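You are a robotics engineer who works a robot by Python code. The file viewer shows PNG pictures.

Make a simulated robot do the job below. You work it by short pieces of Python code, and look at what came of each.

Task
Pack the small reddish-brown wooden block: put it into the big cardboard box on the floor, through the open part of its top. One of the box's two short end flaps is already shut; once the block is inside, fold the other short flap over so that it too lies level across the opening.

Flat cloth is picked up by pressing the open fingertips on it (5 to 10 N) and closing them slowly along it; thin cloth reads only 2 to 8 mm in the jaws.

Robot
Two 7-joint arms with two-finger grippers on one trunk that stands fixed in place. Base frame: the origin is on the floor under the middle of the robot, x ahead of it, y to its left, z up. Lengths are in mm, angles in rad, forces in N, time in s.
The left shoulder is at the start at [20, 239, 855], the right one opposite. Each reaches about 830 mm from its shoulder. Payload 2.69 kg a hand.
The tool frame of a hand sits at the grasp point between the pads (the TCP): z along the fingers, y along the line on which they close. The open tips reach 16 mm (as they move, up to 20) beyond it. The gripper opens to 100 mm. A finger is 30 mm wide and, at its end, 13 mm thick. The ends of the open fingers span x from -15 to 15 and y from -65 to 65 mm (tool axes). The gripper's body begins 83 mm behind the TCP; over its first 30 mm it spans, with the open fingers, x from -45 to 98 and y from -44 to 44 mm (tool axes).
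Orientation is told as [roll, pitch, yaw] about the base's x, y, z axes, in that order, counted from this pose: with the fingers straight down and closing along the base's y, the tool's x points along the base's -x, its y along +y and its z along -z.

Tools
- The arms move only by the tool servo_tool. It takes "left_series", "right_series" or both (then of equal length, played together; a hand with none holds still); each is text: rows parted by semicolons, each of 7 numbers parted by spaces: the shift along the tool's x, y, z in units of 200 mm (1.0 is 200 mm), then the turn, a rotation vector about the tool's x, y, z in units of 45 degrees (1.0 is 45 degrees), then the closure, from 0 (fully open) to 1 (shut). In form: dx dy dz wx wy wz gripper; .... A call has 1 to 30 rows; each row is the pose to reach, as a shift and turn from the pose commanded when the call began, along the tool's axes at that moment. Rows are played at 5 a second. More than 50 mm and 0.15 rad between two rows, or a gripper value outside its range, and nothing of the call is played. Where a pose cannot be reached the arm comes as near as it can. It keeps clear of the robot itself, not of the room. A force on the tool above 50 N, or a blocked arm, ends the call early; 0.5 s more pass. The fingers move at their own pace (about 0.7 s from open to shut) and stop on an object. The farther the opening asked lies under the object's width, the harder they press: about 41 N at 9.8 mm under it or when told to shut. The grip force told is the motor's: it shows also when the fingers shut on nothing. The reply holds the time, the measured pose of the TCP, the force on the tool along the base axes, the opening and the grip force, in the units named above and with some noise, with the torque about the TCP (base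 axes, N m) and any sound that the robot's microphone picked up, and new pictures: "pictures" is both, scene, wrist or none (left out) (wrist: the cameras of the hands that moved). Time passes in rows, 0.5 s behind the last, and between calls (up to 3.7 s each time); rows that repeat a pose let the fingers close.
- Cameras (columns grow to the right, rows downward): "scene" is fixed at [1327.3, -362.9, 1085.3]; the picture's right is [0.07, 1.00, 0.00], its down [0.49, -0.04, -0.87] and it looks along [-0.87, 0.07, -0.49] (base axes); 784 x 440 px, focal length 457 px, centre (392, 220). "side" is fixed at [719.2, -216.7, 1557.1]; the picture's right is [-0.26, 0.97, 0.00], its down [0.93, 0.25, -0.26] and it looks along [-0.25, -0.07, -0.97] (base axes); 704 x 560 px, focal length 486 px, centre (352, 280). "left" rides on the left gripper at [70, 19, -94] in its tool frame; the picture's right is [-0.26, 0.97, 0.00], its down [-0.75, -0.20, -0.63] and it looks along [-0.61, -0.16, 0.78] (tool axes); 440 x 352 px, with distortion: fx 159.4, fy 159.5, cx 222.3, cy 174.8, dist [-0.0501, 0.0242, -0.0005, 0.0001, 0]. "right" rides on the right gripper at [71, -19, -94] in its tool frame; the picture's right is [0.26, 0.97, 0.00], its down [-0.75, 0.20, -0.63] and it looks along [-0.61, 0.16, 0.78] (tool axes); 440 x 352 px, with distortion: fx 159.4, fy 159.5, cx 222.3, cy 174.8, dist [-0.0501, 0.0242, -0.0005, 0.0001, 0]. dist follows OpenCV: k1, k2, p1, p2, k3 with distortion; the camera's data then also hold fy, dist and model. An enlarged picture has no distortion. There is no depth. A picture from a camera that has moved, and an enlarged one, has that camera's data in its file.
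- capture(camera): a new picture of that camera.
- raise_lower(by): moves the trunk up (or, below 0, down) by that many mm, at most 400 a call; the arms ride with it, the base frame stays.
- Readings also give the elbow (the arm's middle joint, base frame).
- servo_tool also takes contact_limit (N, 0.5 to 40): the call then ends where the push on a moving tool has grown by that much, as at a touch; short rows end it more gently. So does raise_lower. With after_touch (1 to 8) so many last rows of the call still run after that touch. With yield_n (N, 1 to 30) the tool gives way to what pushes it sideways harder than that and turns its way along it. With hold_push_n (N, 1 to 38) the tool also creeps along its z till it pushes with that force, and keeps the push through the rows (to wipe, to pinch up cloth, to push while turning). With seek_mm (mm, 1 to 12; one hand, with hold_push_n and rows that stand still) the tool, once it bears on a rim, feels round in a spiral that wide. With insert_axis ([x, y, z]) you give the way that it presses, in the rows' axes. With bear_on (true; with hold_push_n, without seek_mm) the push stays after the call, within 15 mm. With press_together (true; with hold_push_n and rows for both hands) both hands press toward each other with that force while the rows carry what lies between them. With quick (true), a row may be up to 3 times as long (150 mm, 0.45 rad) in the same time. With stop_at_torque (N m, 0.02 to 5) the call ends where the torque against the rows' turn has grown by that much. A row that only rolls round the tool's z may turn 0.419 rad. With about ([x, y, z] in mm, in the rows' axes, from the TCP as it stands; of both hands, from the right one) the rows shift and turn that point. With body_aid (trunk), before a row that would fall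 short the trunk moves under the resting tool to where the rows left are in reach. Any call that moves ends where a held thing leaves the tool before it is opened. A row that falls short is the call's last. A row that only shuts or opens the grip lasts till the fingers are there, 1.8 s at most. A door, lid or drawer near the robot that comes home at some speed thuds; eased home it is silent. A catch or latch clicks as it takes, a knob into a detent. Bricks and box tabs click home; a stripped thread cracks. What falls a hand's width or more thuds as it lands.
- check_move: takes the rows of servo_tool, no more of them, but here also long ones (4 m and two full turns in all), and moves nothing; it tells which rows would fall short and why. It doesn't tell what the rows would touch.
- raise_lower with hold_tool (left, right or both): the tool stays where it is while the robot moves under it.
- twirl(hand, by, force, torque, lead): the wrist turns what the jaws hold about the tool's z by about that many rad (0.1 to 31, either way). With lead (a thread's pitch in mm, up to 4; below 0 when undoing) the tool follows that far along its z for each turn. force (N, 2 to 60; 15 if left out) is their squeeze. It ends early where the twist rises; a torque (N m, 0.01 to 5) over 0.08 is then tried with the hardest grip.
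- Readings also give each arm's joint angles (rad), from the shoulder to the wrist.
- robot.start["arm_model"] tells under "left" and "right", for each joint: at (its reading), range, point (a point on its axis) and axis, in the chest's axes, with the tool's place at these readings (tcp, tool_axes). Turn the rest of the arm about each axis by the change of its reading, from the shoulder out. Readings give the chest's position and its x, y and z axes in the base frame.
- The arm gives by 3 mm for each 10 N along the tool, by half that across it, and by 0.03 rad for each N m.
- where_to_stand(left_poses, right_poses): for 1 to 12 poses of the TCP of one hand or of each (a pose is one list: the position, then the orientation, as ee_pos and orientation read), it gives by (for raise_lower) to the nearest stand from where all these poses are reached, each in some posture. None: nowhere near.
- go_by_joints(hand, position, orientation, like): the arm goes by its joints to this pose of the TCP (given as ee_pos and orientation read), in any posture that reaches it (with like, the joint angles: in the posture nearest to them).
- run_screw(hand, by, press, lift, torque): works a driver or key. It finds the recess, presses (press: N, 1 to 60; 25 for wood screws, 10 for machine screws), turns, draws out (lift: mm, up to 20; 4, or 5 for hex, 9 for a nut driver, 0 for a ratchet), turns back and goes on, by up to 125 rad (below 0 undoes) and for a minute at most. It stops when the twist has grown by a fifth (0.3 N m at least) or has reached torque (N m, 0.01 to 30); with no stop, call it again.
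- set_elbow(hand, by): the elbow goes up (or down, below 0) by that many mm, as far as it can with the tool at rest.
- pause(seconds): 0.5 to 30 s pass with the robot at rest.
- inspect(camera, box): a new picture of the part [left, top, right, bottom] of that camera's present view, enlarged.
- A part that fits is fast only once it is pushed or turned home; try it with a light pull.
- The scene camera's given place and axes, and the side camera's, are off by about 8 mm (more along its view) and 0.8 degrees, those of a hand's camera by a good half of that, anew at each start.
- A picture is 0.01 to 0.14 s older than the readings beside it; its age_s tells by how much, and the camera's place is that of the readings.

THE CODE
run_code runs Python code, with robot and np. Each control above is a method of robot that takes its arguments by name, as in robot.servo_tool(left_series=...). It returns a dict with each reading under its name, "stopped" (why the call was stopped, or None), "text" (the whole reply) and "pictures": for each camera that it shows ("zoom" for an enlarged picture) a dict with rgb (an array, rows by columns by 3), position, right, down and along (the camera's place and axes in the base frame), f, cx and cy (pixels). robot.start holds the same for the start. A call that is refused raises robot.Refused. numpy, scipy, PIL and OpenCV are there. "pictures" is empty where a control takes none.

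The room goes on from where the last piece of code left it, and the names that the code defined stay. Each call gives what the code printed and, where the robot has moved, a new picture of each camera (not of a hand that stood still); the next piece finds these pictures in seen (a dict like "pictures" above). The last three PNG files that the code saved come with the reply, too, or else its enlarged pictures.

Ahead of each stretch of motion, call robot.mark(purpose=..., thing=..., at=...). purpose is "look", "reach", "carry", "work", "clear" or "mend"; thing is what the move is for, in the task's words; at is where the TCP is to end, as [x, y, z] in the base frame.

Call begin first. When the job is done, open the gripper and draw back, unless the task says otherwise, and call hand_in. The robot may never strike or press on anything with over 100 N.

Request:
begin()

```text
The code runs in /workdir/runs/start0.
time: 0.0
left_ee_pos: [431.8, 9.6, 868.9]
left_orientation: [0.001, -0.001, 0.001]
left_wrist_force: [-0.2, -0.7, -0.5]
left_ft_torque: [0.01, -0.03, 0.03]
left_finger_gap: 99.8
left_grasp_force: 0.0
left_joint angles: [2.183, 0.208, 1.443, 1.428, 2.145, 1.66, -1.934]
left_elbow: [282.6, 275.1, 1036.1]
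right_ee_pos: [323.5, -412.5, 882.7]
right_orientation: [0.002, 0.009, 0.001]
right_wrist_force: [-0.6, 0.5, 0.3]
right_ft_torque: [-0.01, 0.01, 0.01]
right_finger_gap: 100.0
right_grasp_force: 0.0
right_joint angles: [3.0, -0.108, -0.681, 1.895, 0.194, -1.203, -0.737]
right_elbow: [84.6, -220.3, 1172.2]
trunk travel left (down, up): [-82.0, 608.0]
chest position: [14.7, -0.2, 855.0]
chest axes: [[0.9999, 0.0001, -0.0172], [-0.0001, 1.0, 0.0], [0.0172, 0.0, 0.9999]]
at 0 s; pictures: scene, right, left, side
```

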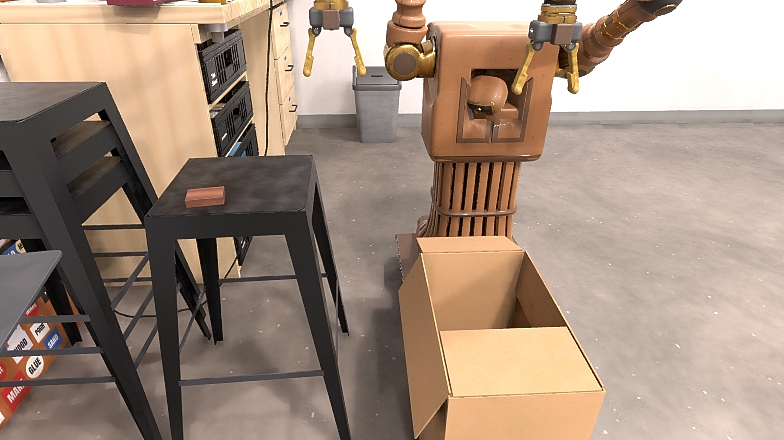

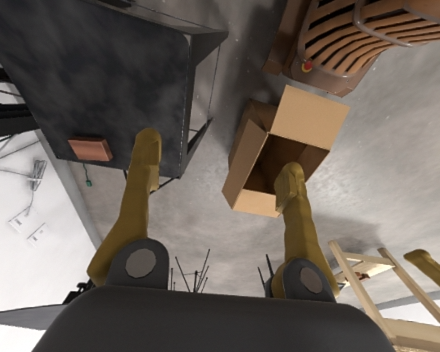

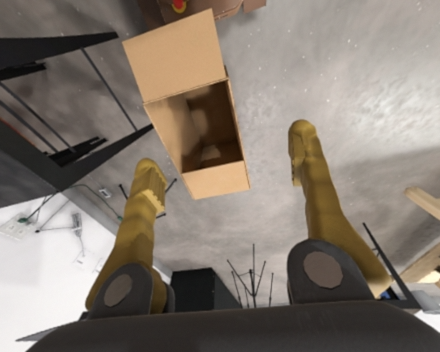

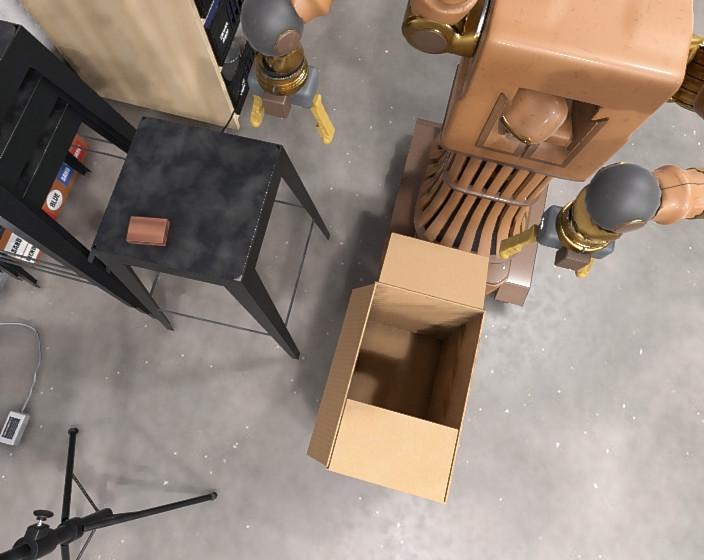

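```python
print(robot.start.keys())
for k,v in robot.start['pictures'].items():
    print(k,{a:b for a,b in v.items() if a!='rgb'})
print(robot.start['arm_model'])
z1=robot.inspect(camera='scene',box=[380,210,620,440])
z2=robot.inspect(camera='side',box=[280,210,530,520])
z3=robot.inspect(camera='scene',box=[165,165,255,225])
for z in (z1,z2,z3): print({a:b for a,b in z['pictures']['zoom'].items() if a!='rgb'},z['pictures']['zoom']['rgb'].shape)
```

```text
dict_keys(['stopped', 'text', 'time', 'left_ee_pos', 'left_orientation', 'left_wrist_force', 'left_ft_torque', 'left_finger_gap', 'left_grasp_force', 'left_joint angles', 'left_elbow', 'right_ee_pos', 'right_orientation', 'right_wrist_force', 'right_ft_torque', 'right_finger_gap', 'right_grasp_force', 'right_joint angles', 'right_elbow', 'trunk travel left (down, up)', 'chest position', 'chest axes', 'pictures', 'arm_model'])
scene {'position': array([1327.3, -362.9, 1085.3]), 'right': array([0.0746, 0.9972, 0.    ]), 'down': array([ 0.4861, -0.0364, -0.8731]), 'along': array([-0.8707,  0.0652, -0.4875]), 'f': 457.2, 'cx': 392.0, 'cy': 220.0, 'age_s': 0.09}
right {'position': array([ 253.6, -430.7,  976.9]), 'right': array([-0.2569,  0.9665,  0.0031]), 'down': array([0.7544, 0.1985, 0.6256]), 'along': array([ 0.604 ,  0.1631, -0.7801]), 'f': 159.4, 'cx': 222.3, 'cy': 174.8, 'fy': 159.5, 'dist': array([-0.0501,  0.0242, -0.0005,  0.0001,  0.    ]), 'model': 'radial', 'age_s': 0.096}
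left {'position': array([360. ,  29.5, 963.8]), 'right': array([0.2577, 0.9662, 0.0015]), 'down': array([ 0.7495, -0.2009,  0.6308]), 'along': array([ 0.6098, -0.1614, -0.7759]), 'f': 159.4, 'cx': 222.3, 'cy': 174.8, 'fy': 159.5, 'dist': array([-0.0501,  0.0242, -0.0005,  0.0001,  0.    ]), 'model': 'radial', 'age_s': 0.096}
side {'position': array([ 719.2, -216.7, 1557.1]), 'right': array([-0.2564,  0.9666,  0.    ]), 'down': array([ 0.9342,  0.2478, -0.2567]), 'along': array([-0.2481, -0.0658, -0.9665]), 'f': 486.5, 'cx': 352.0, 'cy': 280.0, 'age_s': 0.107}
{'left': {'at': [2.18376, 0.20822, 1.44269, 1.42785, 2.14536, 1.65928, -1.93365], 'range': [[-1.15192, 2.96706], [-0.40143, 2.56563], [-2.56563, 2.56563], [0.03491, 2.51327], [-2.86234, 2.86234], [-2.00713, 2.00713], [-3.00197, 3.00197]], 'point': [[5.3, 169.8, 0.5], [5.3, 238.8, 0.5], [81.7, 258.8, 56.2], [267.2, 276.8, 186.9], [322.8, 198.3, 213.2], [393.9, 9.9, 233.3], [395.8, 9.9, 178.4]], 'axis': [[0.0, -1.0, 0.0], [-0.5893, 0.0, 0.8079], [-0.7904, -0.2068, -0.5766], [0.5632, 0.125, -0.8168], [-0.3511, 0.931, -0.0996], [0.934, 0.3558, 0.033], [-0.0349, -0.001, 0.9994]], 'slides': [False, False, False, False, False, False, False], 'tcp': [401.0, 10.1, 28.5], 'tool_axes': [[-0.9994, -0.001, -0.0349], [-0.001, 1.0, 0.001], [0.0349, 0.001, -0.9994]]}, 'right': {'at': [3.0004, -0.10856, -0.68068, 1.89473, 0.19338, -1.20288, -0.7374], 'range': [[-1.15192, 2.96706], [-0.40143, 2.56563], [-2.56563, 2.56563], [0.03491, 2.51327], [-2.86234, 2.86234], [-2.00713, 2.00713], [-3.00197, 3.00197]], 'point': [[5.3, -169.8, 0.5], [5.3, -238.8, 0.5], [17.2, -228.3, 95.9], [68.0, -222.3, 317.7], [145.4, -285.0, 312.6], [287.1, -411.9, 243.6], [288.6, -411.9, 188.6]], 'axis': [[0.0, -1.0, 0.0], [0.9923, 0.0, -0.1237], [0.123, 0.1084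, 0.9865], [0.614, 0.7726, -0.1614], [0.6999, -0.6275, -0.3411], [-0.6727, -0.7397, -0.0196], [0.0278, 0.0012, -0.9996]], 'slides': [False, False, False, False, False, False, False], 'tcp': [292.8, -411.7, 38.7], 'tool_axes': [[-0.9996, 0.0009, -0.0278], [0.0008, 1.0, 0.0013], [0.0278, 0.0012, -0.9996]]}}
{'position': array([1327.3, -362.9, 1085.3]), 'right': array([0.0746, 0.9972, 0.    ]), 'down': array([ 0.4861, -0.0364, -0.8731]), 'along': array([-0.8707,  0.0652, -0.4875]), 'f': 874.6, 'cx': 185.4, 'cy': 19.1, 'age_s': 0.09} (440, 784, 3)
{'position': array([ 719.2, -216.7, 1557.1]), 'right': array([-0.2564,  0.9666,  0.    ]), 'down': array([ 0.9342,  0.2478, -0.2567]), 'along': array([-0.2481, -0.0658, -0.9665]), 'f': 878.9, 'cx': 256.3, 'cy': 126.5, 'age_s': 0.107} (560, 704, 3)
{'position': array([1327.3, -362.9, 1085.3]), 'right': array([0.0746, 0.9972, 0.    ]), 'down': array([ 0.4861, -0.0364, -0.8731]), 'along': array([-0.8707,  0.0652, -0.4875]), 'f': 3352.4, 'cx': 1726.7, 'cy': 403.3, 'age_s': 0.09} (440, 784, 3)
at 0 s; pictures: 002_zoom.png, 003_zoom.png, 004_zoom.png
```

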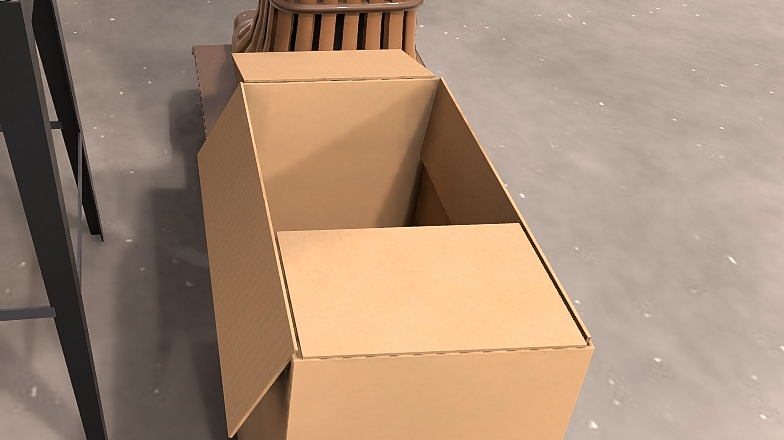

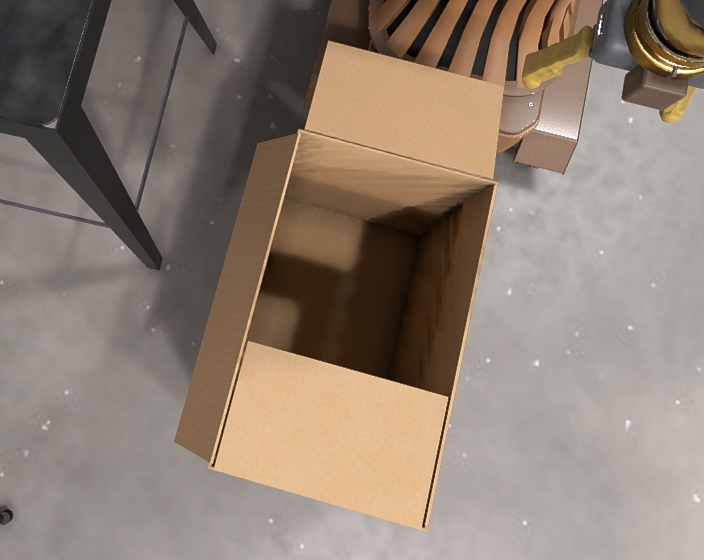

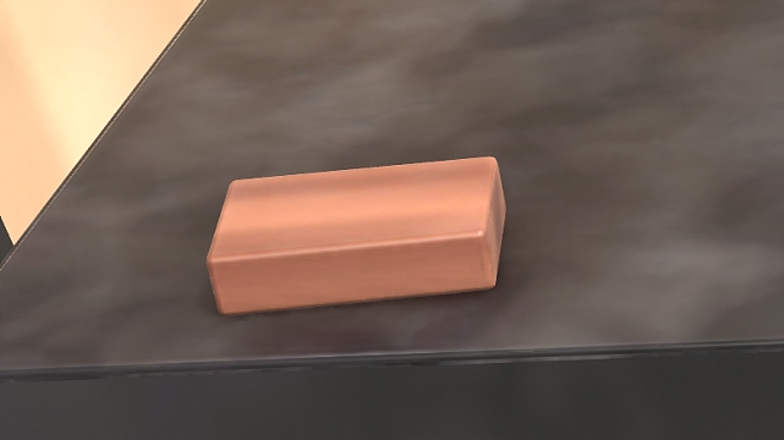

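```python
import cv2
from PIL import Image
from scipy.spatial.transform import Rotation as Rot
def ray(c,u,v):
    if 'dist' in c:
        K=np.array([[c['f'],0,c['cx']],[0,c['fy'],c['cy']],[0,0,1.]])
        x,y=cv2.undistortPointsIter(np.array([[[u,v]]],float),K,np.array(c['dist']),None,None,(3,100,1e-9))[0,0]
    else: x,y=(u-c['cx'])/c['f'],(v-c['cy'])/c['f']
    d=np.array(c['along'])+x*np.array(c['right'])+y*np.array(c['down'])
    return np.array(c['position'],float),d/np.linalg.norm(d)
def tri(*obs):
    A=np.zeros((3,3));b=np.zeros(3);rs=[ray(*o) for o in obs]
    for p,d in rs:
        M=np.eye(3)-np.outer(d,d);A+=M;b+=M@p
    X=np.linalg.solve(A,b)
    return X.round(1),[round(float(np.linalg.norm(np.cross(X-p,d))),1) for p,d in rs]
def onz(c,u,v,z):
    p,d=ray(c,u,v);return (p+d*(z-p[2])/d[2]).round(1)
def proj(c,X):
    q=np.array(X,float)-c['position'];x,y,z=q@c['right'],q@c['down'],q@c['along']
    if 'dist' in c:
        K=np.array([[c['f'],0,c['cx']],[0,c['fy'],c['cy']],[0,0,1.]])
        return cv2.projectPoints(np.array([[x,y,z]]),np.zeros(3),np.zeros(3),K,np.array(c['dist']))[0][0,0]
    return np.array([c['cx']+c['f']*x/z,c['cy']+c['f']*y/z])
A=z1['pictures']['zoom'];B=z2['pictures']['zoom'];C=z3['pictures']['zoom']
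for n,a,b in [('nearR',(243,82),(300,130)),('nearL',(440,77),(497,181)),('farR',(296,358),(210,466)),('farL',(593,346),(426,528)),('flapR',(232,53),(328,41)),('flapL',(399,49),(504,85)),('shutR',(277,232),(248,341)),('shutL',(520,223),(448,396)),('longRnear',(198,153),(258,143)),('longRfar',(229,437),(175,441))]:
    print(n,tri((A,*a),(B,*b)))
z4=robot.inspect(camera='side',box=[105,195,195,265]);D=z4['pictures']['zoom']
z5=robot.inspect(camera='right',box=[50,115,130,180]);E=z5['pictures']['zoom']
z6=robot.inspect(camera='left',box=[90,0,290,210]);F=z6['pictures']['zoom']
for z in (D,E,F): print({a:b for a,b in z.items() if a!='rgb'},z['rgb'].shape)
```

```text
nearR (array([ 438.7, -230.4,  497.6]), [4.7, 4.7])
nearL (array([437.7,  18.5, 491.7]), [2.9, 2.9])
farR (array([ 845.4, -236.8,  494.1]), [0.8, 0.8])
farL (array([847. ,  15. , 488.1]), [0.9, 0.9])
flapR (array([ 298.3, -225.4,  453.4]), [4.4, 4.4])
flapL (array([296.3,  13. , 447.5]), [3.2, 3.2])
shutR (array([ 701.4, -229.7,  497.3]), [1.9, 1.9])
shutL (array([702.1,  10.4, 492.9]), [2.2, 2.2])
longRnear (array([ 443.6, -284.1,  395.8]), [3.5, 3.5])
longRfar (array([ 840.4, -289. ,  391.6]), [0.9, 0.9])
{'position': array([ 719.2, -216.7, 1557.1]), 'right': array([-0.2564,  0.9666,  0.    ]), 'down': array([ 0.9342,  0.2478, -0.2567]), 'along': array([-0.2481, -0.0658, -0.9665]), 'f': 3805.6, 'cx': 1932.1, 'cy': 671.1, 'age_s': 0.107} (560, 704, 3)
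{'position': array([ 253.6, -430.7,  976.9]), 'right': array([-0.2569,  0.9665,  0.0031]), 'down': array([0.7544, 0.1985, 0.6256]), 'along': array([ 0.604 ,  0.1631, -0.7801]), 'f': 839.1, 'cx': 931.9, 'cy': 322.2, 'age_s': 0.096} (351, 440, 3)
{'position': array([360. ,  29.5, 963.8]), 'right': array([0.2577, 0.9662, 0.0015]), 'down': array([ 0.7495, -0.2009,  0.6308]), 'along': array([ 0.6098, -0.1614, -0.7759]), 'f': 260.2, 'cx': 274.3, 'cy': 291.6, 'age_s': 0.096} (351, 440, 3)
at 0 s; pictures: 005_zoom.png, 006_zoom.png, 007_zoom.png
```

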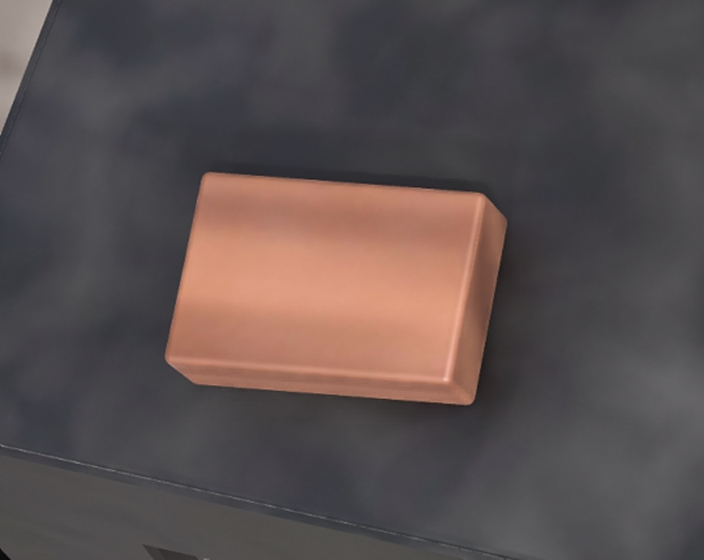

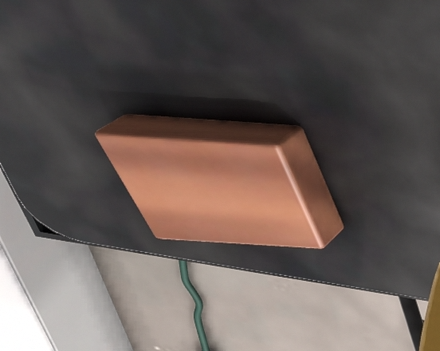

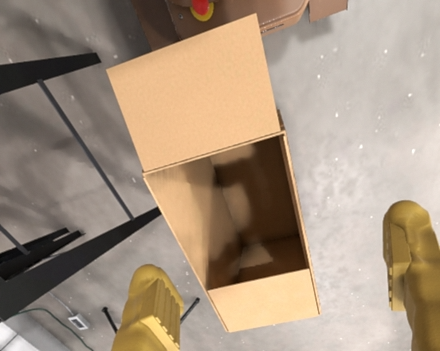

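```python
for n,c,d,e in [('nr',(231,181),(204,173),(96,133)),('nl',(495,156),(483,194),(279,147)),('fl',(486,232),(449,380),(321,248)),('fr',(208,259),(165,358),(157,238)),('bfl',(496,288),(473,404),(344,227)),('bnl',(507,208),(507,220),(302,127))]:
    print(n,tri((C,*c),(D,*d),(E,*e)),tri((C,*c),(D,*d)),tri((C,*c),(E,*e)))
for n,a,b,f in [('nearR',(243,82),(300,130),(143,175)),('nearL',(440,77),(497,181),(285,131)),('farR',(296,358),(210,466),(226,333)),('farL',(593,346),(426,528),(320,316)),('flapR',(232,53),(328,41),(107,70)),('flapL',(399,49),(504,85),(256,14)),('shutR',(277,232),(248,341),(209,290)),('shutL',(520,223),(448,396),(308,269))]:
    print(n,tri((A,*a),(B,*b),(F,*f)),tri((A,*a),(F,*f)))
z7=robot.inspect(camera='right',box=[210,70,370,230]);G=z7['pictures']['zoom']
z8=robot.inspect(camera='scene',box=[400,220,550,300]);H=z8['pictures']['zoom']
z9=robot.inspect(camera='side',box=[340,220,520,400]);I=z9['pictures']['zoom']
```

```text
nr (array([ 477.7, -707.6,  688.8]), [6.2, 9.9, 10.7]) (array([ 486.1, -705.4,  700.8]), [3.8, 3.8]) (array([ 472. , -702.9,  688.5]), [6.4, 6.4])
nl (array([ 465.4, -640.3,  689.1]), [5.4, 9.6, 9.7]) (array([ 473.8, -639.1,  700.1]), [3.7, 3.7]) (array([ 459.5, -635.9,  689.1]), [5.3, 5.3])
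fl (array([ 512. , -632.3,  688.4]), [5.5, 9.4, 8.9]) (array([ 520.3, -630.4,  699.5]), [3.8, 3.8]) (array([ 505.2, -628.2,  688.4]), [4.4, 4.4])
fr (array([ 524.7, -699.3,  688.5]), [6.1, 9.8, 10.4]) (array([ 532.5, -697.1,  700.4]), [3.9, 3.9]) (array([ 518.6, -694.8,  688.1]), [6.1, 6.1])
bfl (array([ 512.3, -632.2,  671.8]), [5.5, 9.7, 9.3]) (array([ 520.8, -630.6,  683.4]), [3.8, 3.8]) (array([ 505.4, -628.1,  671.8]), [4.7, 4.7])
bnl (array([ 465.1, -640.2,  673. ]), [5.5, 9.9, 9.5]) (array([ 474.3, -638.6,  684.6]), [3.8, 3.8]) (array([ 458.8, -635.8,  673.2]), [5.0, 5.0])
nearR (array([ 428.8, -227.8,  485.3]), [5.6, 9.2, 5.5]) (array([ 424.5, -222.9,  486.9]), [0.7, 0.7])
nearL (array([428.6,  25.1, 481.2]), [3.7, 8.5, 6.2]) (array([424.6,  29. , 482.4]), [1.6, 1.6])
farR (array([ 843.1, -235.7,  487.5]), [2.4, 3.5, 2.6]) (array([ 840.2, -234. ,  487.2]), [0.6, 0.6])
farL (array([845.8,  18.5, 484.1]), [1.5, 3.7, 3.9]) (array([844.2,  20.6, 484.2]), [2.0, 2.0])
flapR (array([ 285.5, -221.5,  439.1]), [5.4, 10.3, 7.0]) (array([ 281.6, -216.5,  440.6]), [2.5, 2.5])
flapL (array([287.3,  18.8, 438.6]), [2.9, 8.0, 5.9]) (array([284.1,  22.6, 439.1]), [1.6, 1.6])
shutR (array([ 696. , -225.8,  484.4]), [5.3, 7.6, 7.2]) (array([ 690.9, -221.6,  484.8]), [3.9, 3.9])
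shutL (array([697.4,  15.3, 483.8]), [3.5, 6.2, 4.3]) (array([693.6,  18.4, 484.4]), [0.2, 0.2])
at 0 s; pictures: 008_zoom.png, 009_zoom.png, 010_zoom.png
```

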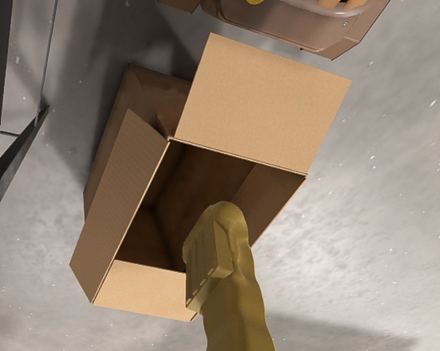

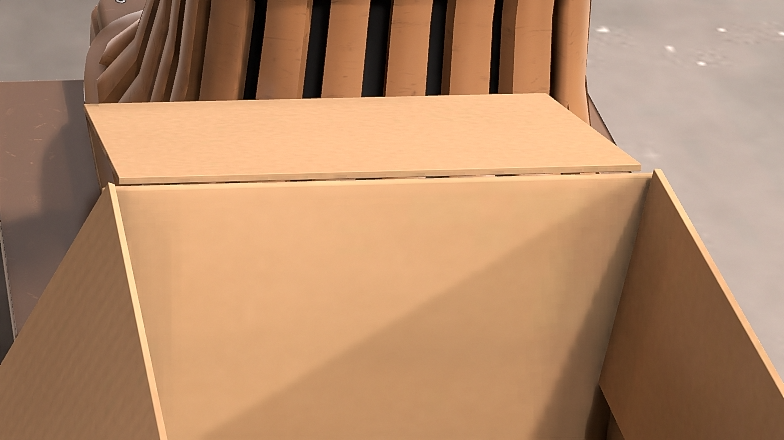

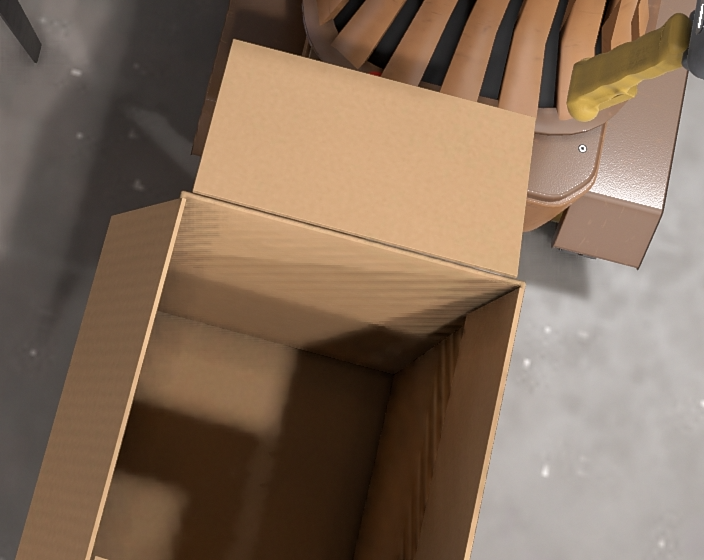

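```python
for z in (0,100,200,250,300): print(z,onz(I,394,375,z),onz(I,160,311,z),onz(F,240,268,z),onz(G,130,63,z))
z10=robot.inspect(camera='scene',box=[280,0,400,90]);J=z10['pictures']['zoom']
z11=robot.inspect(camera='scene',box=[490,15,610,105]);K_=z11['pictures']['zoom']
z12=robot.inspect(camera='left',box=[135,70,265,200]);L=z12['pictures']['zoom']
def br(z,g=0.55,s=2): 
    im=(255*(z['rgb']/255.)**g).astype(np.uint8);return Image.fromarray(cv2.resize(im,None,fx=s,fy=s,interpolation=cv2.INTER_CUBIC))
Image.fromarray(np.vstack([J['rgb'],K_['rgb']])).save('a.png');br(L).save('b.png');br(G).save('c.png')
```

```text
0 [438.3  12.3   0. ] [ 435.4 -237.3    0. ] [ 947.4 -283.4    0. ] [ 426.8 -220.     0. ]
100 [456.4  -2.4 100. ] [ 453.7 -236.   100. ] [ 886.4 -250.9  100. ] [ 409.1 -241.5  100. ]
200 [474.4 -17.1 200. ] [ 471.9 -234.7  200. ] [ 825.5 -218.5  200. ] [ 391.4 -263.1  200. ]
250 [483.4 -24.5 250. ] [ 481. -234.  250.] [ 795.  -202.2  250. ] [ 382.5 -273.9  250. ]
300 [492.4 -31.8 300. ] [ 490.1 -233.3  300. ] [ 764.5 -186.   300. ] [ 373.6 -284.7  300. ]
at 0 s; pictures: a.png, b.png, c.png
```

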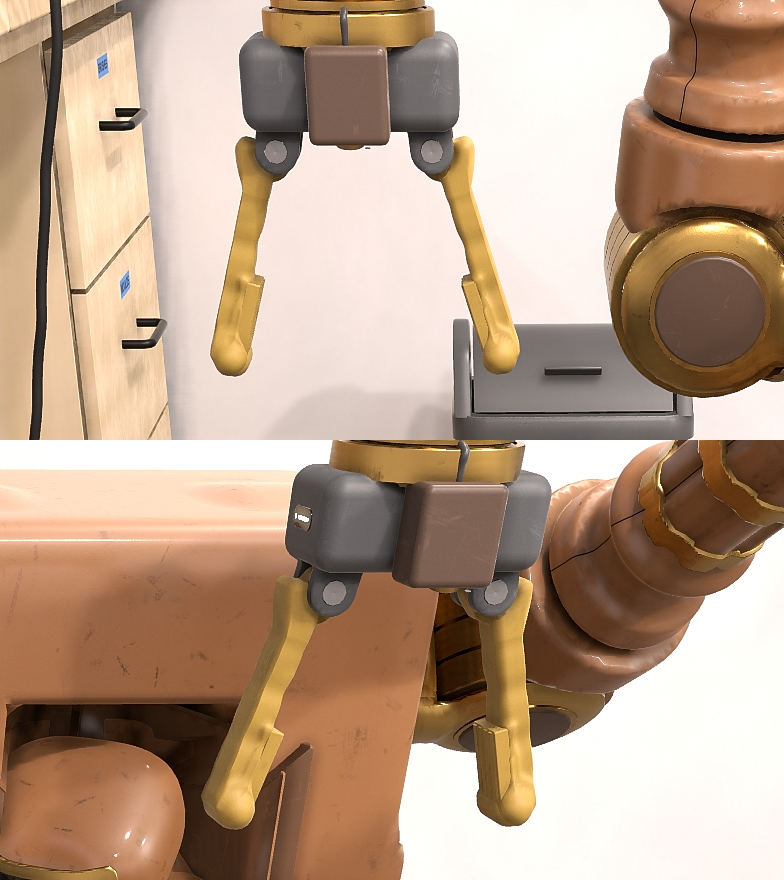

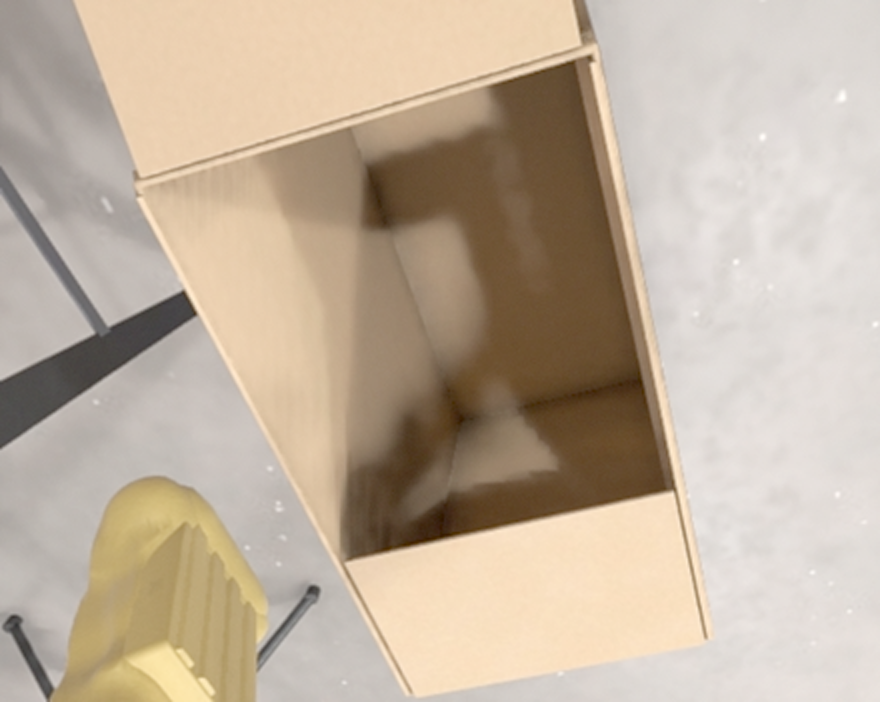

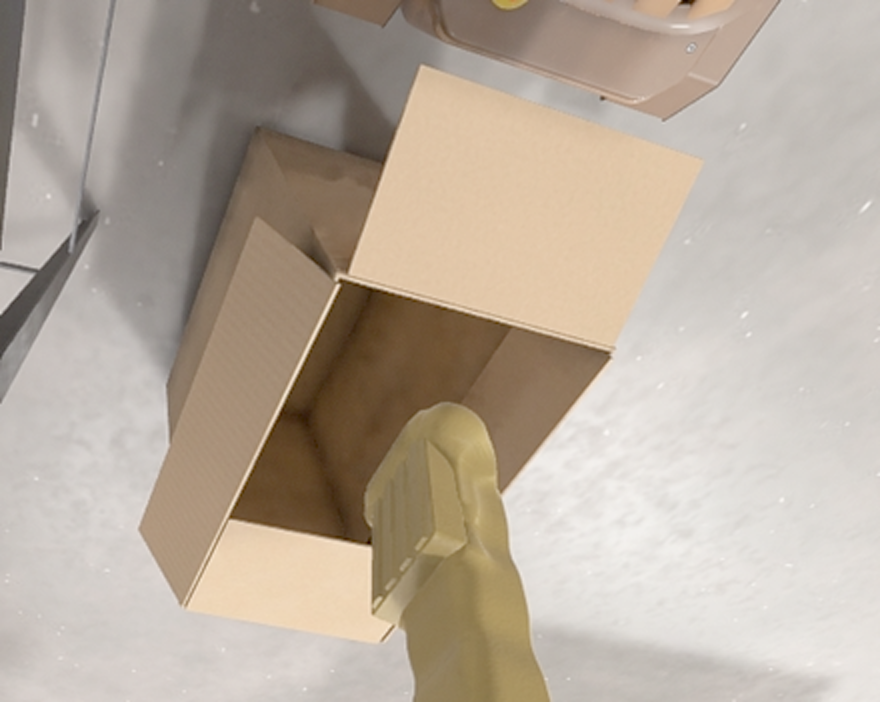

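```python
from scipy.optimize import least_squares
camof={id(A):0,id(C):0,id(H):0,id(J):0,id(K_):0,id(B):1,id(D):1,id(I):1,id(F):2,id(L):2,id(E):3,id(G):3}
pts={
'nr':[(C,231,181),(D,204,173),(E,96,133)],'nl':[(C,495,156),(D,483,194),(E,279,147)],'fl':[(C,486,232),(D,449,380),(E,321,248)],'fr':[(C,208,259),(D,165,358),(E,157,238)],'bfl':[(C,496,288),(D,473,404),(E,344,227)],'bnl':[(C,507,208),(D,507,220),(E,302,127)],
'nearR':[(A,243,82),(B,300,130),(F,143,175),(G,169,137)],'nearL':[(A,440,77),(B,497,181),(F,285,131),(G,307,176)],'farR':[(A,296,358),(B,210,466),(F,226,333),(G,92,303)],'farL':[(A,593,346),(B,426,528),(F,320,316),(G,192,321)],'flapR':[(A,232,53),(B,328,41),(F,107,70),(G,211,32)],'flapL':[(A,399,49),(B,504,85),(F,256,14),(G,352,80)],'shutR':[(A,277,232),(B,248,341),(F,209,290),(G,115,260)],'shutL':[(A,520,223),(B,448,396),(F,308,269)]}
known=[(J,366.5,375,[323.5,-412.5,866]),(K_,370,386.5,[431.8,9.6,852.5])]
names=list(pts)
def adj(c,p):
    i=camof[id(c)];R=Rot.from_rotvec(p[6*i+3:6*i+6]*0.001).as_matrix()
    d=dict(c);d['position']=c['position']+p[6*i:6*i+3]
    for k in('right','down','along'):d[k]=R@c[k]
    return d
def res(p):
    r=[]
    for i,s in enumerate([1,1,.55,.55]): r+=list(p[6*i:6*i+3]/(6*s))+list(p[6*i+3:6*i+6]/(9*s))
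    P=dict(zip(names,p[24:].reshape(-1,3)))
    for n in names:
        for c,u,v in pts[n]: r+=list((proj(adj(c,p),P[n])-[u,v])/(1.5 if c['f']<1000 else 4))
    for c,u,v,X in known: r+=list((proj(adj(c,p),X)-[u,v])/4)
    for g in(['nearR','nearL','farR','farL'],['nr','nl','fl','fr'],['flapR','flapL']):
        zz=np.array([P[n][2] for n in g]);r+=list((zz-zz.mean())/1.)
    return np.array(r)
p0=np.r_[np.zeros(24),np.concatenate([tri(*pts[n])[0] for n in names])]
sol=least_squares(res,p0);print(sol.cost,sol.x[:24].reshape(4,6).round(1))
for n,X in zip(names,sol.x[24:].reshape(-1,3)):print(n,X.round(1))
for h in('left','right'):
  for z in(40,100,150,200,250,300):
    print(h,z,robot.where_to_stand(**{h+'_poses':[[540,-105,z,0,0,0]]})['text'])
```

```text
13.329761459721299 [[ 0.7  1.5 -1.8  8.  -8.7  6.1]
 [-1.5  0.9 -4.3  8.   3.6 -3.3]
 [ 1.9 -0.4 -3.2  0.8  2.2  1.8]
 [-2.1 -0.7  4.1 -2.2  0.3 -2.4]]
nr [ 476.2 -708.6  679.7]
nl [ 464.2 -640.7  680. ]
fl [ 511.1 -632.8  680.2]
fr [ 523.7 -699.9  680. ]
bfl [ 511.4 -632.6  663.2]
bnl [ 463.8 -641.   663.6]
nearR [ 426.8 -224.5  476.5]
nearL [428.2  28.8 476.4]
farR [ 840.9 -229.6  476.9]
farL [843.6  25.  476.6]
flapR [ 282.7 -218.   429.7]
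flapL [284.6  23.7 429.8]
shutR [ 694.9 -222.1  479.1]
shutL [696.4  20.5 479.3]
left 40 by: None
left 100 by: None
left 150 by: None
left 200 by: None
left 250 by: None
left 300 by: None
right 40 by: None
right 100 by: None
right 150 by: None
right 200 by: None
right 250 by: None
right 300 by: None
at 0 s; pictures: scene, side
```

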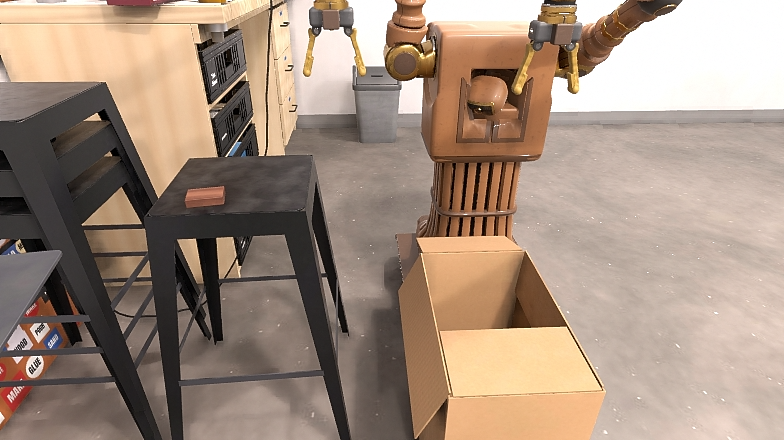

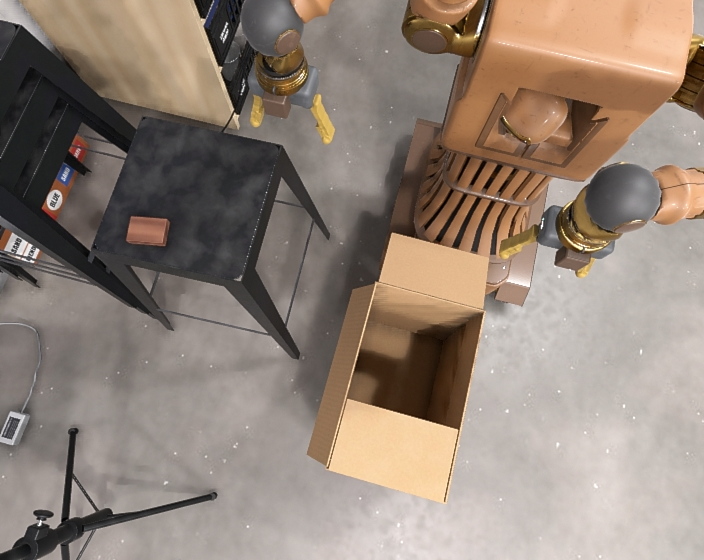

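```python
R0=np.diag([-1.,1,-1])
def Rof(o): return Rot.from_euler('xyz',o).as_matrix()@R0
def oof(R): return Rot.from_matrix(R@R0.T).as_euler('xyz')
def Rz(a): return Rot.from_euler('z',a,degrees=True).as_matrix()
def Ry(a): return Rot.from_euler('y',a,degrees=True).as_matrix()
def Rx(a): return Rot.from_euler('x',a,degrees=True).as_matrix()
def RT(yaw,tilt): return Rz(yaw)@Ry(-tilt)@R0   # fingers lean toward heading yaw
def rows(p0,Rc,poses):
    out=[]
    for p,R,g in poses:
        d=Rc.T@(np.array(p,float)-p0)/200;w=Rot.from_matrix(Rc.T@R).as_rotvec()/(np.pi/4)
        out.append(' '.join('%.5f'%x for x in [*d,*w,g]))
    return '; '.join(out)
def cur(r,h): return np.array(r[h+'_ee_pos'],float),Rof(r[h+'_orientation'])
st=robot.start
pr,Rr=cur(st,'right')
for yaw in(-80,10):
  for t in(0,10,15,20,25):
    R=RT(yaw,t)
    print(yaw,t,robot.where_to_stand(right_poses=[[494,-668,686,*oof(R)]])['text'],'|',robot.check_move(right_series=rows(pr,Rr,[([490,-645,760],R,0),([494,-668,686],R,0)]))['text'])
for P in([520,-140,300],[520,-140,330],[520,-140,360],[520,-140,400]):
    print(P,robot.where_to_stand(right_poses=[[*P,*oof(RT(-80,0))]])['text'])
S=st['pictures']['side'];camof[id(S)]=1;Sa=adj(S,sol.x)
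for u,v in[(143,118),(283,145),(243,287),(90,255)]:print(onz(Sa,u,v,663))
for u,v in[(328,238),(297,357)]:print(onz(Sa,u,v,0))
```

```text
-80 0 by: None | right hand would fall short: row 1, 2 (row 1: the arm is stretched; short by 7.0 mm and 0.035 rad; no clear posture reaches the last pose from here; it does with the tool turned by [-0.297, -0.436, 0.0] rad about the base axes; with body_aid the robot looks for a place from which the rows are in reach)
-80 10 by: None | every row is in reach
-80 15 by: None | every row is in reach
-80 20 by: 0.0 | every row is in reach
-80 25 by: 0.0 | every row is in reach
10 0 by: None | right hand would fall short: row 1, 2 (row 1: the arm is stretched; short by 9.0 mm and 0.0 rad; no clear posture reaches the last pose from here; it does with the tool turned by [-0.524, -0.087, 0.0] rad about the base axes; with body_aid the robot looks for a place from which the rows are in reach)
10 10 by: None | every row is in reach
10 15 by: None | every row is in reach
10 20 by: None | every row is in reach
10 25 by: 0.0 | every row is in reach
[520, -140, 300] by: None
[520, -140, 330] by: None
[520, -140, 360] by: 0.0
[520, -140, 400] by: 0.0
[ 260.5 -774.6  663. ]
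[ 245.7 -477.   663. ]
[ 551.3 -463.4  663. ]
[ 565.8 -765.   663. ]
[ 191.5 -423.5    0. ]
[ 601.6 -412.3    0. ]
at 0 s; pictures: scene, side
```

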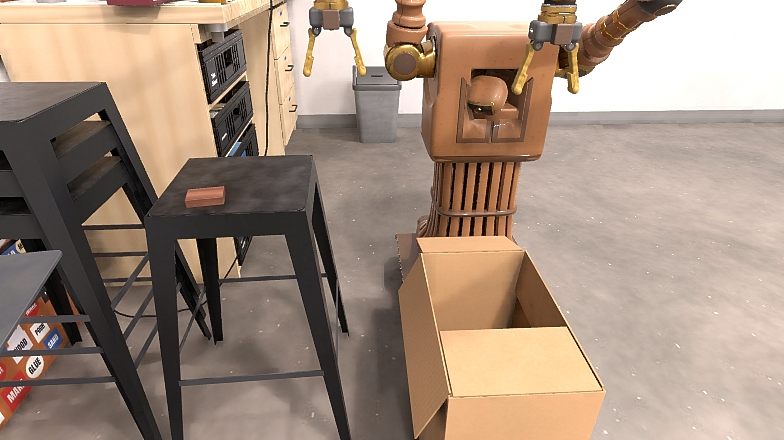

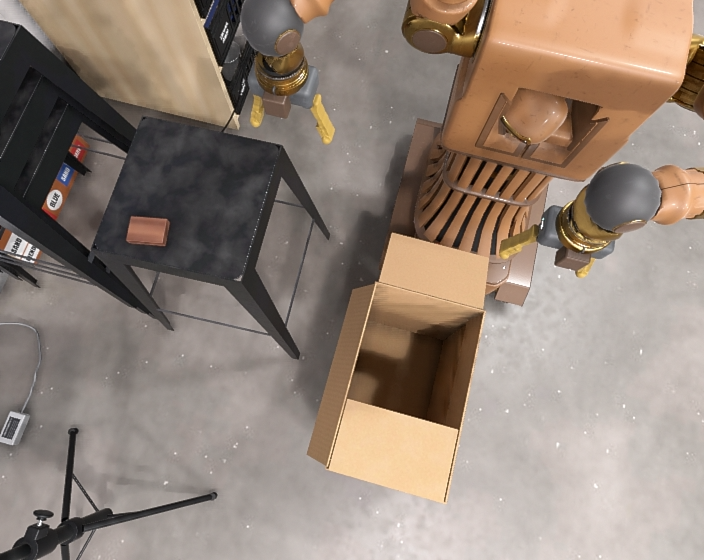

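```python
from scipy.spatial.transform import Slerp
from scipy.interpolate import CubicSpline, PchipInterpolator
def path(p0,Rc,g0,keys,step=38,ang=0.12):
    P=np.array([p0]+[k[0] for k in keys],float);Rs=Rot.from_matrix(np.array([Rc]+[k[1] for k in keys]));g=[g0]+[k[2] for k in keys]
    seg=[max(np.linalg.norm(P[i+1]-P[i])/step,(Rs[i].inv()*Rs[i+1]).magnitude()/ang,1e-3) for i in range(len(keys))]
    t=np.r_[0,np.cumsum(seg)];n=int(np.ceil(t[-1]))+1
    w=np.ones(n);w[0]=w[-1]=0.5;s=np.minimum(np.cumsum(w)/w.sum()*t[-1],t[-1])
    f=PchipInterpolator(t,P);sl=Slerp(t,Rs)
    return [(f(x),sl(x).as_matrix(),float(np.interp(x,t,g))) for x in s]
Rg=RT(-80,20);Pg=np.array([493.,-666,687])
pre=Pg-Rg[:,2]*65
ps=path(pr,Rr,0,[(pre,Rg,0)])
print(len(ps),robot.check_move(right_series=rows(pr,Rr,ps))['text'])
robot.mark(purpose='reach',thing='small reddish-brown wooden block',at=Pg.tolist())
r=robot.servo_tool(right_series=rows(pr,Rr,ps));print(r['text'])
```

```text
13 every row is in reach
time: 3.9
left_ee_pos: [431.0, 9.9, 868.5]
left_orientation: [0.001, -0.001, 0.001]
left_wrist_force: [-0.2, -0.5, -0.3]
left_ft_torque: [0.0, -0.02, 0.02]
left_finger_gap: 99.8
left_grasp_force: 0.1
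left_joint angles: [2.183, 0.208, 1.442, 1.428, 2.145, 1.66, -1.934]
left_elbow: [287.0, 276.5, 1037.5]
right_ee_pos: [487.8, -643.6, 750.1]
right_orientation: [0.003, -0.348, -1.403]
right_wrist_force: [-0.4, -0.9, 0.1]
right_ft_torque: [0.02, -0.02, -0.03]
right_finger_gap: 100.0
right_grasp_force: 0.1
right_joint angles: [2.124, 0.216, -1.007, 1.087, 0.62, -0.988, 0.426]
right_elbow: [291.8, -332.5, 1004.3]
right joints allow a turn about the tool's z of: [2.618, -4.014]
trunk travel left (down, up): [-82.0, 608.0]
chest position: [14.5, -0.2, 854.7]
chest axes: [[0.9999, 0.0001, -0.0173], [-0.0001, 1.0, 0.0], [0.0173, 0.0, 0.9999]]
at 4 s; pictures: scene, right, side
```

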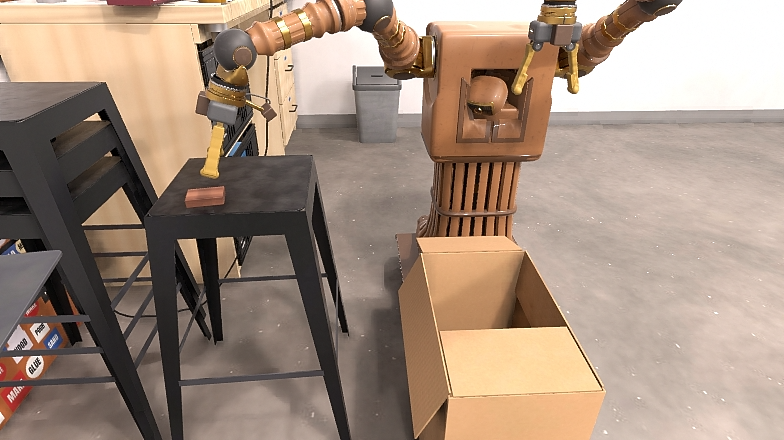

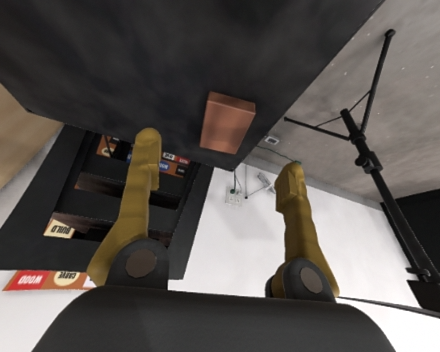

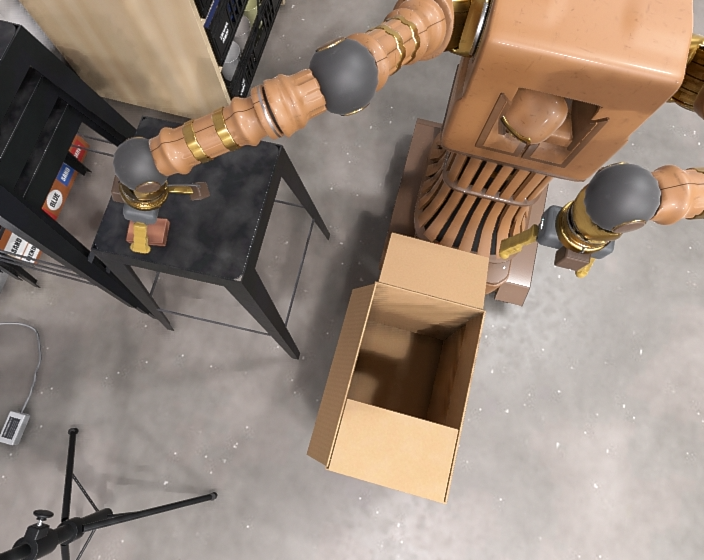

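```python
M=robot.inspect(camera='right',box=[180,80,280,165])['pictures']['zoom']
N=robot.inspect(camera='scene',box=[150,120,280,220])['pictures']['zoom']
PP=dict(zip(names,sol.x[24:].reshape(-1,3)))
for n in names[:6]:print(n,proj(M,PP[n]).round(0))
```

```text
nr [ 86. 273.]
nl [119.  78.]
fl [315. 134.]
fr [233. 306.]
bfl [315.  91.]
bnl [126.  37.]
at 4 s; pictures: 055_zoom.png, 056_zoom.png
```

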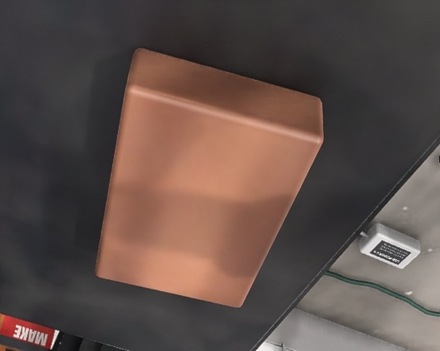

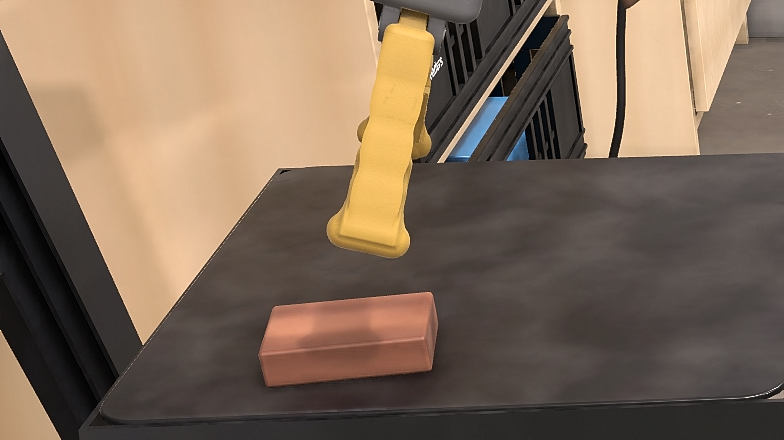

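```python
mm={'nr':(96,276),'nl':(128,87),'fl':(323,139),'fr':(242,307),'bfl':(322,98),'bnl':(136,48)}
for n,uv in mm.items():
    o=[(adj(c,sol.x),u,v) for c,u,v in pts[n]]
    print(n,tri((M,*uv),*o),tri((M,*uv),pts[n][2]),onz(M,*uv,PP[n][2]))
camof[id(N)]=0
pr,Rr=cur(r,'right')
for x in(-15,15):print(proj(adj(N,sol.x),pr+Rr@[x,58,16]))
print(robot.check_move(right_series=rows(pr,Rr,[([495,-667,688],RT(-80,12),0.2)]))['text'])
```

```text
nr (array([ 477.2, -708.5,  680. ]), [2.1, 0.3, 1.1, 1.1]) (array([ 478.6, -706.8,  678.1]), [2.4, 2.4]) [ 479.3 -708.3  679.7]
nl (array([ 465.1, -640.9,  680.5]), [1.8, 0.0, 1.1, 0.9]) (array([ 467.1, -641.1,  676.7]), [2.5, 2.5]) [ 466.9 -641.8  680. ]
fl (array([ 511.9, -632.3,  680.6]), [1.4, 0.7, 0.6, 1.1]) (array([ 516.2, -634.8,  673.9]), [1.9, 1.9]) [ 513.6 -633.1  680.2]
fr (array([ 524.6, -699.5,  680.4]), [2.0, 0.2, 1.1, 1.0]) (array([ 525.7, -697.6,  678.5]), [2.0, 2.0]) [ 526.4 -698.7  680. ]
bfl (array([ 512.2, -632.4,  663.8]), [1.6, 0.5, 0.5, 1.1]) (array([ 517.2, -635.4,  655.3]), [2.2, 2.2]) [ 514.1 -633.5  663.2]
bnl (array([ 464.9, -641. ,  664.2]), [2.1, 0.5, 0.7, 1.2]) (array([ 467.3, -642.4,  658.8]), [2.5, 2.5]) [ 466.8 -642.4  663.6]
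[325.71285606 247.38480058]
[402.33396253 263.89179381]
every row is in reach
at 4 s; pictures: scene, side
```

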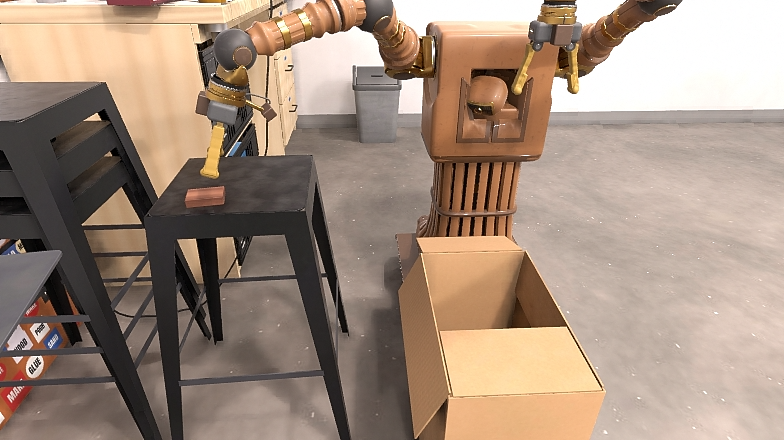

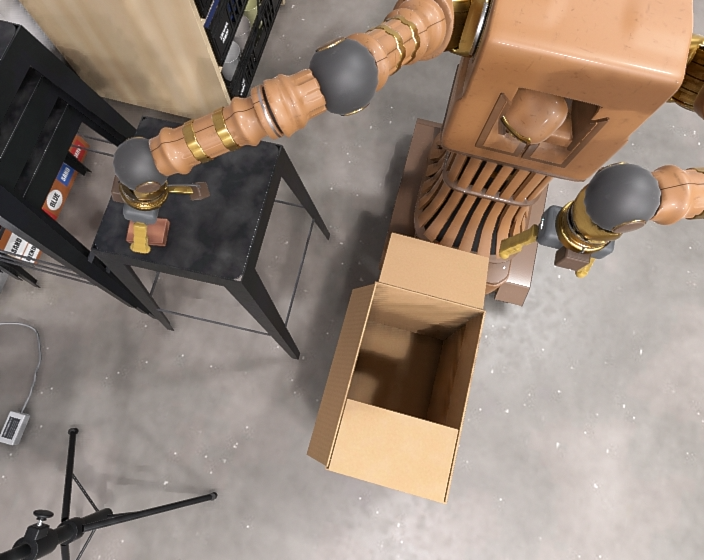

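```python
Rg2=RT(-80,13);Pg=np.array([495.,-667,685])
ps=path(pre,Rg,0,[(Pg+[-1,6,22],Rg2,0.25),(Pg,Rg2,0.25)],step=20)
robot.mark(purpose='reach',thing='small reddish-brown wooden block',at=Pg.tolist())
r=robot.servo_tool(right_series=rows(pre,Rg,ps),contact_limit=6);print(r['text'])
N=robot.inspect(camera='scene',box=[160,150,260,225])['pictures']['zoom']
M=robot.inspect(camera='right',box=[130,90,320,240])['pictures']['zoom']
```

```text
time: 7.2
left_ee_pos: [431.0, 9.9, 868.5]
left_orientation: [0.001, -0.001, 0.001]
left_wrist_force: [-0.1, 0.3, 1.1]
left_ft_torque: [0.02, 0.0, 0.02]
left_finger_gap: 99.8
left_grasp_force: 0.1
left_joint angles: [2.183, 0.208, 1.443, 1.429, 2.145, 1.66, -1.934]
left_elbow: [287.0, 276.5, 1037.5]
right_ee_pos: [492.8, -666.7, 686.2]
right_orientation: [0.001, -0.23, -1.402]
right_wrist_force: [0.5, -0.3, 0.3]
right_ft_torque: [0.01, 0.01, -0.01]
right_finger_gap: 76.2
right_grasp_force: 0.0
right_joint angles: [1.972, 0.407, -0.916, 0.827, 0.634, -1.089, 0.454]
right_elbow: [289.2, -389.6, 949.1]
right joints allow a turn about the tool's z of: [2.618, -3.84]
trunk travel left (down, up): [-82.0, 608.0]
chest position: [14.5, -0.3, 854.7]
chest axes: [[0.9999, 0.0, -0.0173], [0.0, 1.0, 0.0001], [0.0173, -0.0001, 0.9999]]
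at 7 s; pictures: scene, right, side, 060_zoom.png, 061_zoom.png
```

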